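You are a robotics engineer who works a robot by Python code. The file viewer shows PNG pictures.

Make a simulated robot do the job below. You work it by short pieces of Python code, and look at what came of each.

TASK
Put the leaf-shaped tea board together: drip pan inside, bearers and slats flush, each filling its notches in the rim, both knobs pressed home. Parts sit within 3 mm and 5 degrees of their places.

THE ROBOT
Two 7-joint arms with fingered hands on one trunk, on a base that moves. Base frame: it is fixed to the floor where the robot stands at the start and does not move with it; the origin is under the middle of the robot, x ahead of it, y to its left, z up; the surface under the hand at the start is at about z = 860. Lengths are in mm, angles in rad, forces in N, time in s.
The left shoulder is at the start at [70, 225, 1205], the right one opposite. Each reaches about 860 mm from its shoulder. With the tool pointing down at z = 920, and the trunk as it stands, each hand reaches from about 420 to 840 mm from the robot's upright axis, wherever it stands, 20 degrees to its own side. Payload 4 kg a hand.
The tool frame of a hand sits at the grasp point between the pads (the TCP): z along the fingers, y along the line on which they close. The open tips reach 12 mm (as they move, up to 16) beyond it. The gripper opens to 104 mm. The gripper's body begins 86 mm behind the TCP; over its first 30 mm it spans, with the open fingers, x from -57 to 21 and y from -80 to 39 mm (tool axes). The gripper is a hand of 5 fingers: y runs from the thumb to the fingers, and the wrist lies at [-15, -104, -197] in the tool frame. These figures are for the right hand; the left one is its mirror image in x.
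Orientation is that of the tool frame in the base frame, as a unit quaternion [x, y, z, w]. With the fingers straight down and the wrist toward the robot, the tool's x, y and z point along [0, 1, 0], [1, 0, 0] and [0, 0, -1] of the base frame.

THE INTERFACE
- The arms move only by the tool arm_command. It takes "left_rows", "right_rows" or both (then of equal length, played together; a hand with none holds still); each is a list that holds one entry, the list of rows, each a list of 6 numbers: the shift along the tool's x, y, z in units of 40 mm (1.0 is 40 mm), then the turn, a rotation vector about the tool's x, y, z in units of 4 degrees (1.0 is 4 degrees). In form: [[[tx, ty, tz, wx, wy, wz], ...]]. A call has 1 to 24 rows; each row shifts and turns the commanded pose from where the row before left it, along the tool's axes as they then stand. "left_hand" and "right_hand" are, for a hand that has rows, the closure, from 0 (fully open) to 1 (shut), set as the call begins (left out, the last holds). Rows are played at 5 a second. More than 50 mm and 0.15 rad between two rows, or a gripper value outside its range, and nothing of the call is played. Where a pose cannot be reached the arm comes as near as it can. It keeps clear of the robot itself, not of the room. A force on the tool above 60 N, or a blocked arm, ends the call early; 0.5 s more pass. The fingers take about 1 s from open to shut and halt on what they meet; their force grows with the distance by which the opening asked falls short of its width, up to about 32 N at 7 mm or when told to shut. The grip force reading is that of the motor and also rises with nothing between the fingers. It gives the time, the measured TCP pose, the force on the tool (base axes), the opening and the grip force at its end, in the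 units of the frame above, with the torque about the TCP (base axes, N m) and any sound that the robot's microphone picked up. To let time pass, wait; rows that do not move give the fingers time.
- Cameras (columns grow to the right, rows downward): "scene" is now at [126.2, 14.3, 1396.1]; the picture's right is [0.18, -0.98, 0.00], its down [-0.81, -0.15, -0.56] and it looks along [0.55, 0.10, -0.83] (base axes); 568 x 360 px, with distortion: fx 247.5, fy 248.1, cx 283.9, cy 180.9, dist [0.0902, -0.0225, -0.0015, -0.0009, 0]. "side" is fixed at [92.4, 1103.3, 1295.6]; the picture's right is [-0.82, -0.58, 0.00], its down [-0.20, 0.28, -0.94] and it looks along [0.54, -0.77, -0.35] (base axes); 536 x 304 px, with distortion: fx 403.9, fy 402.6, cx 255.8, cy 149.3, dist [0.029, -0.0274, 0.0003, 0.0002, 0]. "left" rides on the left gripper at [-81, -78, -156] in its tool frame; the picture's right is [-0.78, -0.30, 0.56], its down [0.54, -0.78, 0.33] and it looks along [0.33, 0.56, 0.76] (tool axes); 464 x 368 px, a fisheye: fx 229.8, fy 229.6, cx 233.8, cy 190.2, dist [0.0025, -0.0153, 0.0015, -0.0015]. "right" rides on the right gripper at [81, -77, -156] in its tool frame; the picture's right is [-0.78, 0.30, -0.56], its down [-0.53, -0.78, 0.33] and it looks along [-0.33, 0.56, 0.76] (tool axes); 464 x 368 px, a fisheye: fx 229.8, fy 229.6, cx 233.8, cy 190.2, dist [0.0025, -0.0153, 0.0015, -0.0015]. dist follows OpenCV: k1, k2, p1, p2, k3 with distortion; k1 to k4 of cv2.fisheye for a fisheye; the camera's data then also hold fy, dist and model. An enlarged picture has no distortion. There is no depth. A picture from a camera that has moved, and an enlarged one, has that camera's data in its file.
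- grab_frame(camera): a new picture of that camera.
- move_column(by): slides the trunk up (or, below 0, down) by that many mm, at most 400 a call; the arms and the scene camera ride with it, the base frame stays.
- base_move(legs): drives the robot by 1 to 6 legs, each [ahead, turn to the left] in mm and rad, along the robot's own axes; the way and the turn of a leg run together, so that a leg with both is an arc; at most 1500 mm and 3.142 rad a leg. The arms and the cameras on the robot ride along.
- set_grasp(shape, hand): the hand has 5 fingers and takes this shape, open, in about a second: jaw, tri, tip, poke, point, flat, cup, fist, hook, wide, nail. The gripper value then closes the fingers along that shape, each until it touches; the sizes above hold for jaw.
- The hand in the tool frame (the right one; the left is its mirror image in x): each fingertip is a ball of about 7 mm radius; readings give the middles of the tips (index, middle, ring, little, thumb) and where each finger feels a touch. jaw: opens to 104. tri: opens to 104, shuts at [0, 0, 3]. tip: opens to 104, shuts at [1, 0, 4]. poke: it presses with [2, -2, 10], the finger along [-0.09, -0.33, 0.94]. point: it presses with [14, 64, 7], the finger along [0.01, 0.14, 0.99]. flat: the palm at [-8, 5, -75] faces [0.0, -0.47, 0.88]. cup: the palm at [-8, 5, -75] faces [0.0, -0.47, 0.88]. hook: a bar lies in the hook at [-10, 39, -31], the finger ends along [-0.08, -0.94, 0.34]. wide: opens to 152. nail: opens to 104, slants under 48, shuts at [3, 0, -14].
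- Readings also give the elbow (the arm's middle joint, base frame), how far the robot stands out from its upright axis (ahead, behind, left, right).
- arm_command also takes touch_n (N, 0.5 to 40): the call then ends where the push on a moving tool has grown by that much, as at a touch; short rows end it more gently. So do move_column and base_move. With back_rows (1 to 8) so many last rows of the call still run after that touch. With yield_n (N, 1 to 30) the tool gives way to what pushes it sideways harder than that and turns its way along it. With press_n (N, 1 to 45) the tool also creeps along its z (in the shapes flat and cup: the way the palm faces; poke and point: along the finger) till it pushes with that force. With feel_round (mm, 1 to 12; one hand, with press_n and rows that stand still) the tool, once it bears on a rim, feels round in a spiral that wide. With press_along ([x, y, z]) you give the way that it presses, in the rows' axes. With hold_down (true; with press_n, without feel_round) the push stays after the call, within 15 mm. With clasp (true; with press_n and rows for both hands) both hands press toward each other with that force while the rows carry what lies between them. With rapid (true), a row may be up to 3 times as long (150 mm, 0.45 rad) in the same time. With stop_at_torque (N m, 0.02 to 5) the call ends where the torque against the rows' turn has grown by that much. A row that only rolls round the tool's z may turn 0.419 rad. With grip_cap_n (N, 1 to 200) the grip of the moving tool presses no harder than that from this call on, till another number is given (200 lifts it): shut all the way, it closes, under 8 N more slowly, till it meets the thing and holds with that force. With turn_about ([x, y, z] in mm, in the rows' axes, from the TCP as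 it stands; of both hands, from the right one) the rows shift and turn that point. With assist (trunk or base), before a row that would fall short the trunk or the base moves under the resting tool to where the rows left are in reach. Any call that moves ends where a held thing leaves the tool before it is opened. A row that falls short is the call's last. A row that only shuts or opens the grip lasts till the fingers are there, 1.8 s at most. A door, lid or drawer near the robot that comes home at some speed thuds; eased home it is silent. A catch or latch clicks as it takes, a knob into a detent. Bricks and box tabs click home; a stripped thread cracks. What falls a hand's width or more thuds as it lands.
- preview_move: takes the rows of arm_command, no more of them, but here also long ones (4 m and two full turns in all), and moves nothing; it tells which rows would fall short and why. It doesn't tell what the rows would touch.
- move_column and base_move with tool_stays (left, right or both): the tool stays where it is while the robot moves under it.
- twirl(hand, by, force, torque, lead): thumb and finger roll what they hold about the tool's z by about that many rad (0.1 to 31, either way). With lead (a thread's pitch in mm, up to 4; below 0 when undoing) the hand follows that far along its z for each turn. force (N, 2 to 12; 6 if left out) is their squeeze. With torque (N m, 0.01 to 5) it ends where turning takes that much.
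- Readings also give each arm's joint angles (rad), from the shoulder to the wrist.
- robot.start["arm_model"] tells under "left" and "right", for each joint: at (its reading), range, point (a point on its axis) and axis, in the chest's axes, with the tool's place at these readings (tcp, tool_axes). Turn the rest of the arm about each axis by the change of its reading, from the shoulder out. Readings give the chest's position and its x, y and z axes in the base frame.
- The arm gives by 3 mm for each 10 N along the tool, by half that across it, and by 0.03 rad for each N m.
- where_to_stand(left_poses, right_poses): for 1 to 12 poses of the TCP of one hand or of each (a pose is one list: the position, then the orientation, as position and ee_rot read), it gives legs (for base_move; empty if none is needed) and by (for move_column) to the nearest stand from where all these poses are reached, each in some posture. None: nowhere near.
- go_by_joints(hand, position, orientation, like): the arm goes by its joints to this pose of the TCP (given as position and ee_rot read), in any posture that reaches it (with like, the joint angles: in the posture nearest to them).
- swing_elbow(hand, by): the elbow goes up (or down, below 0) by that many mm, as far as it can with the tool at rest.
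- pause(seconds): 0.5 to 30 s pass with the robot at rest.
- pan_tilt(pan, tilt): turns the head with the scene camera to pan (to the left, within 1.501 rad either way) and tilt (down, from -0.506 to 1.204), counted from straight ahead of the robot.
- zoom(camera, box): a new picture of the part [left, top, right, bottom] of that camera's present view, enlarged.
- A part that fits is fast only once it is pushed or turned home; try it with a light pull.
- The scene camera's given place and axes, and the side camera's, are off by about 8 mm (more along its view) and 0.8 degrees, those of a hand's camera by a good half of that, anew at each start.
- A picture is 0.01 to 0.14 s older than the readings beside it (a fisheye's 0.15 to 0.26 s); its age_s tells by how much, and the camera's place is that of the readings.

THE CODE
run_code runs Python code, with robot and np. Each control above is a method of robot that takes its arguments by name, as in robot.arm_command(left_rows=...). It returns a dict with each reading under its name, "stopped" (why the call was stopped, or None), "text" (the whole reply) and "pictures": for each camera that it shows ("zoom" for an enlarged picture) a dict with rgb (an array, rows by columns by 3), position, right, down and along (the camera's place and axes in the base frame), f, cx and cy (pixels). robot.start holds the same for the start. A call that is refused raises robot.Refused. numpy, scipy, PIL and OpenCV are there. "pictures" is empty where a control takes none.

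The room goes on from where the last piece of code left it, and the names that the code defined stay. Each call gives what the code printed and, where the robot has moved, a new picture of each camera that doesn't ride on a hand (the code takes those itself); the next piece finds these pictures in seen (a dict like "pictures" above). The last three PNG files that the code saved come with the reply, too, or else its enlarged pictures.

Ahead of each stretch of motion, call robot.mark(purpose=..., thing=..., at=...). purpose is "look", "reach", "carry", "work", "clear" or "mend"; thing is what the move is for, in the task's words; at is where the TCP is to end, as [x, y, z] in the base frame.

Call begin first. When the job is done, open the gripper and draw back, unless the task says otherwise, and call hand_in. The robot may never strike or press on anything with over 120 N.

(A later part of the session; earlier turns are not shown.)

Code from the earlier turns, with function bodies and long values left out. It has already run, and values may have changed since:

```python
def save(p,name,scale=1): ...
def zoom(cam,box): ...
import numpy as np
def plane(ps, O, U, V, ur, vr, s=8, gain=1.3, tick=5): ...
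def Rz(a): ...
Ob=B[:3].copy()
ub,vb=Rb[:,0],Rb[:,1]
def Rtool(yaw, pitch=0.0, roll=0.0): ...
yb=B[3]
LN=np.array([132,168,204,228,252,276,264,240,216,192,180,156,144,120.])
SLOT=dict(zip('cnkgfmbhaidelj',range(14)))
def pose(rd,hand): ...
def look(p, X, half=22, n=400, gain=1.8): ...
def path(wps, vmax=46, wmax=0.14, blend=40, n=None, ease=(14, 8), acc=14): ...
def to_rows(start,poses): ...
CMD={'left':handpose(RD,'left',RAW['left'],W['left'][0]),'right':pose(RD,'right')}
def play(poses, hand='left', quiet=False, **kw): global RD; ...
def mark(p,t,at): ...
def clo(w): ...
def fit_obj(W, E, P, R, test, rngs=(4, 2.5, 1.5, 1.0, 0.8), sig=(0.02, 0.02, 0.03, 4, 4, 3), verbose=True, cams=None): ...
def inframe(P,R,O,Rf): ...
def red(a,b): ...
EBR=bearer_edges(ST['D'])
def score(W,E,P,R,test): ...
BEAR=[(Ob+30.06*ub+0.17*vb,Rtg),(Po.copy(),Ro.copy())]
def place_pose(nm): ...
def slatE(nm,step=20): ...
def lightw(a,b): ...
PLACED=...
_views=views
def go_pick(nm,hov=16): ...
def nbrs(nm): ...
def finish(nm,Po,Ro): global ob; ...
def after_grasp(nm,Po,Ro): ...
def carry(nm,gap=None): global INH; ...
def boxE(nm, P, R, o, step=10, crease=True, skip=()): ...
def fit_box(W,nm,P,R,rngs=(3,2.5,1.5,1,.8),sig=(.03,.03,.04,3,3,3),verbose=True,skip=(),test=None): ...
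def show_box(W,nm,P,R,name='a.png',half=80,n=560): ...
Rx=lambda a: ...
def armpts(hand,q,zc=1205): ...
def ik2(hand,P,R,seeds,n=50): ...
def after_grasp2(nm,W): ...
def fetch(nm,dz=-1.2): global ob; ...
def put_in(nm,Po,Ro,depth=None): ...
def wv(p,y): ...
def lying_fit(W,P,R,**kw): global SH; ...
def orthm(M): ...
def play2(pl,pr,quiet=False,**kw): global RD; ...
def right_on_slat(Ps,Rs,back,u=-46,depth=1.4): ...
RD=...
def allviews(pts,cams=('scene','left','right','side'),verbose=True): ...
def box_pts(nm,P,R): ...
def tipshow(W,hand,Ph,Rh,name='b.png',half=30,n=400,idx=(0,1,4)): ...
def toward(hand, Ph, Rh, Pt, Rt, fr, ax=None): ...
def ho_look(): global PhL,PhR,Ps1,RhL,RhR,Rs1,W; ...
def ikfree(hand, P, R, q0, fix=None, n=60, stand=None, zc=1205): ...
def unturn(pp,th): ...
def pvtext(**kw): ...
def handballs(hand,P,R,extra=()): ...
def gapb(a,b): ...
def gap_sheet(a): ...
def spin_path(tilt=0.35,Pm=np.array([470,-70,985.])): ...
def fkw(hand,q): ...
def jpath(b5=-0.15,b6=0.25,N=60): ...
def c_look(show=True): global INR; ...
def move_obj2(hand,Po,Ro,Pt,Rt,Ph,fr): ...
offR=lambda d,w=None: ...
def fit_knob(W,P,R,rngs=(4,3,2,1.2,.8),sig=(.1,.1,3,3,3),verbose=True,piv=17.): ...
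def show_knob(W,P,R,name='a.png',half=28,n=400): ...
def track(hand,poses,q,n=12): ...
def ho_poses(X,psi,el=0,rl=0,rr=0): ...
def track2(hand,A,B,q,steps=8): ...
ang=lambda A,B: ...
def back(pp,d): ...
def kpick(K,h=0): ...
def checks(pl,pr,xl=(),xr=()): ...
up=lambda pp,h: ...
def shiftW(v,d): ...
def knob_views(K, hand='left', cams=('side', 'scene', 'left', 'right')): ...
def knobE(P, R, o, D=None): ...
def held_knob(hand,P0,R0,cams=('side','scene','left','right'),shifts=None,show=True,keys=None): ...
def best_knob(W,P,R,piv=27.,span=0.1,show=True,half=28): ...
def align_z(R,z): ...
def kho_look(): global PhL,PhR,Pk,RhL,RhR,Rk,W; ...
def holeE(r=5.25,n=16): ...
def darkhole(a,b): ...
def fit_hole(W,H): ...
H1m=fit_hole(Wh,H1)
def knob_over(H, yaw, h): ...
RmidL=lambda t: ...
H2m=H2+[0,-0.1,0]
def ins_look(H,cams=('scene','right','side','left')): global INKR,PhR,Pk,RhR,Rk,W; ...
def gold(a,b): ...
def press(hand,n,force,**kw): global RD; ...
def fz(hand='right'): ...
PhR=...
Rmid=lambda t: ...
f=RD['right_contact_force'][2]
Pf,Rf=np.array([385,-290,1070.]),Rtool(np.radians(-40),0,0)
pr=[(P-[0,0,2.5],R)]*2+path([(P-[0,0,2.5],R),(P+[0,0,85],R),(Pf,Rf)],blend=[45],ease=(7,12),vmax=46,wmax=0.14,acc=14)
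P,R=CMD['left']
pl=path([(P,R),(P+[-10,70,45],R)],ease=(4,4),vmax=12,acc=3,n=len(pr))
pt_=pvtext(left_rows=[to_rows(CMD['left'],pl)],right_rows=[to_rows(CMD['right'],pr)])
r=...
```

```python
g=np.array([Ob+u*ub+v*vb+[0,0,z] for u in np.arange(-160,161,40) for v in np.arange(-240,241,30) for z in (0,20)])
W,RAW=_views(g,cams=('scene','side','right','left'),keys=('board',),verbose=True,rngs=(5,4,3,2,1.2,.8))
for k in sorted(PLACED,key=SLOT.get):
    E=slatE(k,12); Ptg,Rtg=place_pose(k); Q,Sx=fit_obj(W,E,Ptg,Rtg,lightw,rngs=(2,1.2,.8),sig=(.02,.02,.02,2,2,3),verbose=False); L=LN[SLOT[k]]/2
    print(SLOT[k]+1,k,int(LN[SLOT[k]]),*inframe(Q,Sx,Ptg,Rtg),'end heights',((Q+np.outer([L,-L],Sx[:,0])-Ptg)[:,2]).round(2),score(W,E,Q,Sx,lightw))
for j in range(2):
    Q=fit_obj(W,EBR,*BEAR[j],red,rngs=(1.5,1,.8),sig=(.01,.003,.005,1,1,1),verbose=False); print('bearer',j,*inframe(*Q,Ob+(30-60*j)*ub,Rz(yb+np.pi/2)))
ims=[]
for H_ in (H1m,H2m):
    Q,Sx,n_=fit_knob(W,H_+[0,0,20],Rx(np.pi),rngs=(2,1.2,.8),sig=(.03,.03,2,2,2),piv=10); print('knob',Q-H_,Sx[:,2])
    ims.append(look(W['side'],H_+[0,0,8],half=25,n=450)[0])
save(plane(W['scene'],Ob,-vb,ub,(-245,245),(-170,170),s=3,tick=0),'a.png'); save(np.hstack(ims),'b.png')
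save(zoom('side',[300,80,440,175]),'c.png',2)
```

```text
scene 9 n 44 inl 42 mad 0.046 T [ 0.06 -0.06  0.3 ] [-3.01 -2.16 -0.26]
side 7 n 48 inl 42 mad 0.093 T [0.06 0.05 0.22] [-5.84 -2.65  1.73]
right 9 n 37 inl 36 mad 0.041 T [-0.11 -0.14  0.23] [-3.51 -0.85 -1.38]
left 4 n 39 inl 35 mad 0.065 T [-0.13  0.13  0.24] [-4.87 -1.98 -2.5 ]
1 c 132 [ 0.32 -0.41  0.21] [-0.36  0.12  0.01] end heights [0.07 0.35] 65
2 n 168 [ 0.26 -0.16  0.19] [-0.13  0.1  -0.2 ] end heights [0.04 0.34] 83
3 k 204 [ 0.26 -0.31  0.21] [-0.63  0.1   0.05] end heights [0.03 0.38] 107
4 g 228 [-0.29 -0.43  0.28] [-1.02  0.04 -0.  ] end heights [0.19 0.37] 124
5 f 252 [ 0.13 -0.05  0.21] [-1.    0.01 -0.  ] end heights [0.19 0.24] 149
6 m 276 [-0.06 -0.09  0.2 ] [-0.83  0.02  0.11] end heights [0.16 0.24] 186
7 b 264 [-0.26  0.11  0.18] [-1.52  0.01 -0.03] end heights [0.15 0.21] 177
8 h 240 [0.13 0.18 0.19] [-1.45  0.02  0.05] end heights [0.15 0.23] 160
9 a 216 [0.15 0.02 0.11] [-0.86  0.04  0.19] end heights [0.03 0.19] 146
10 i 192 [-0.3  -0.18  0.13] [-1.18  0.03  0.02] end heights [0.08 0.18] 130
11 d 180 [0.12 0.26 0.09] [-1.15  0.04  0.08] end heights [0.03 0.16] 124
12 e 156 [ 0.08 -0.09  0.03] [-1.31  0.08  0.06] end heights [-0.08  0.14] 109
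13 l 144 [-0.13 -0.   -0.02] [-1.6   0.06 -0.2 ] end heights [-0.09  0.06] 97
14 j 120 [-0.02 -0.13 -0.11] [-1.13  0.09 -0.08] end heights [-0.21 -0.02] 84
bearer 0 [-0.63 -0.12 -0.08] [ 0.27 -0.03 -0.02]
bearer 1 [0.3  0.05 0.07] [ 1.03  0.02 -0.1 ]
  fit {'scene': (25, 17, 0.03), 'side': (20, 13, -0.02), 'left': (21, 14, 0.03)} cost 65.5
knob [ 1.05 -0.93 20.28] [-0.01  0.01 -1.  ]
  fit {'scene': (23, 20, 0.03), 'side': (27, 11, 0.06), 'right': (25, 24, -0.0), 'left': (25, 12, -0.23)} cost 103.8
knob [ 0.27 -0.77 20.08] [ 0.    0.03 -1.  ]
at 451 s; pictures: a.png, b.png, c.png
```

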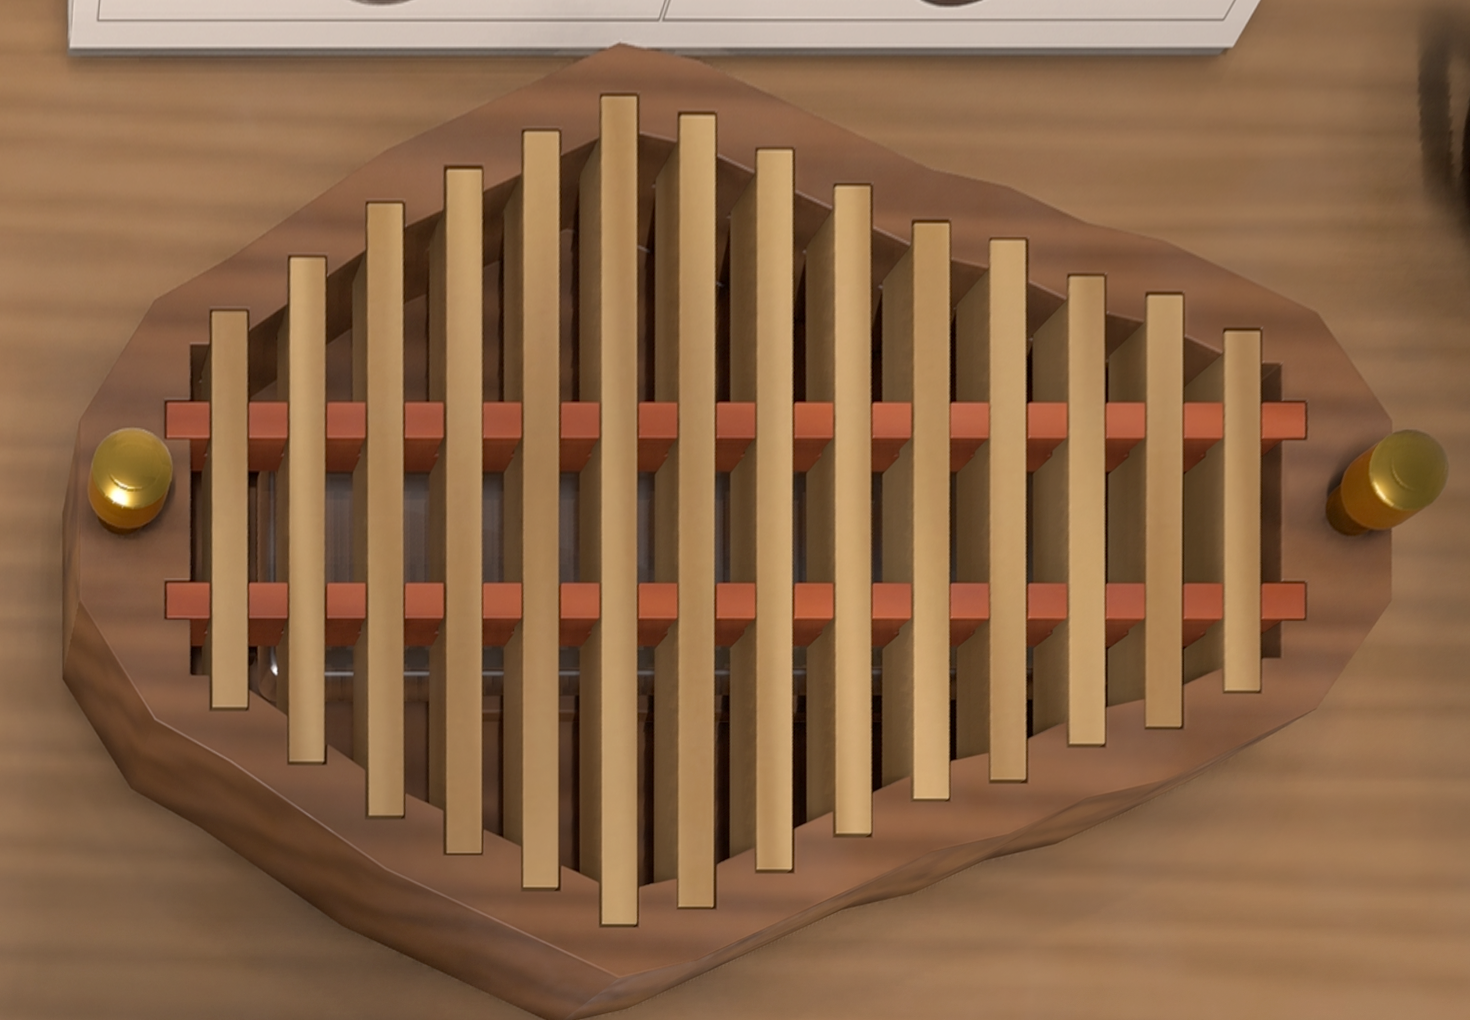

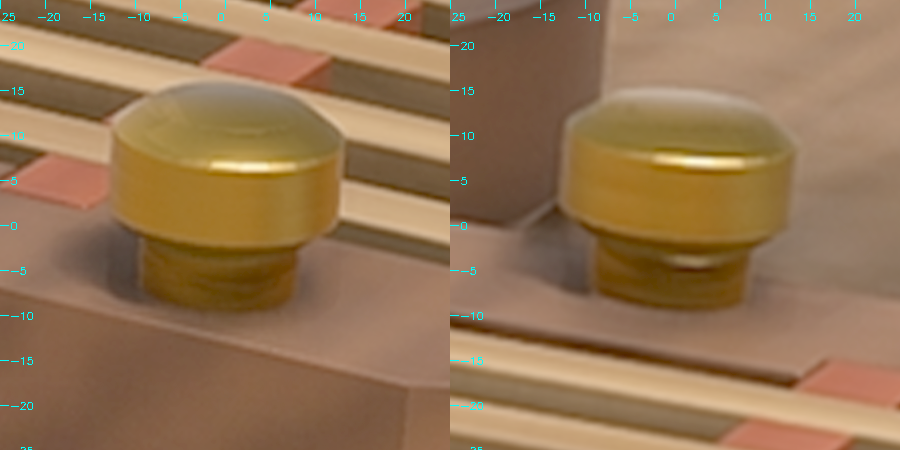

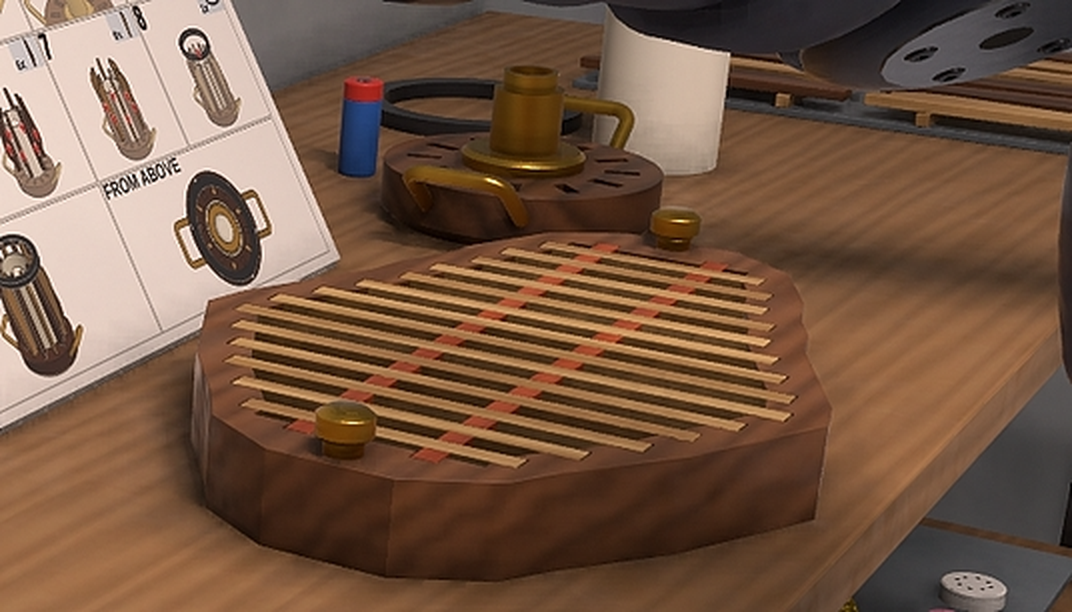

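Request:
hand_in()

```text
Handed in.
```

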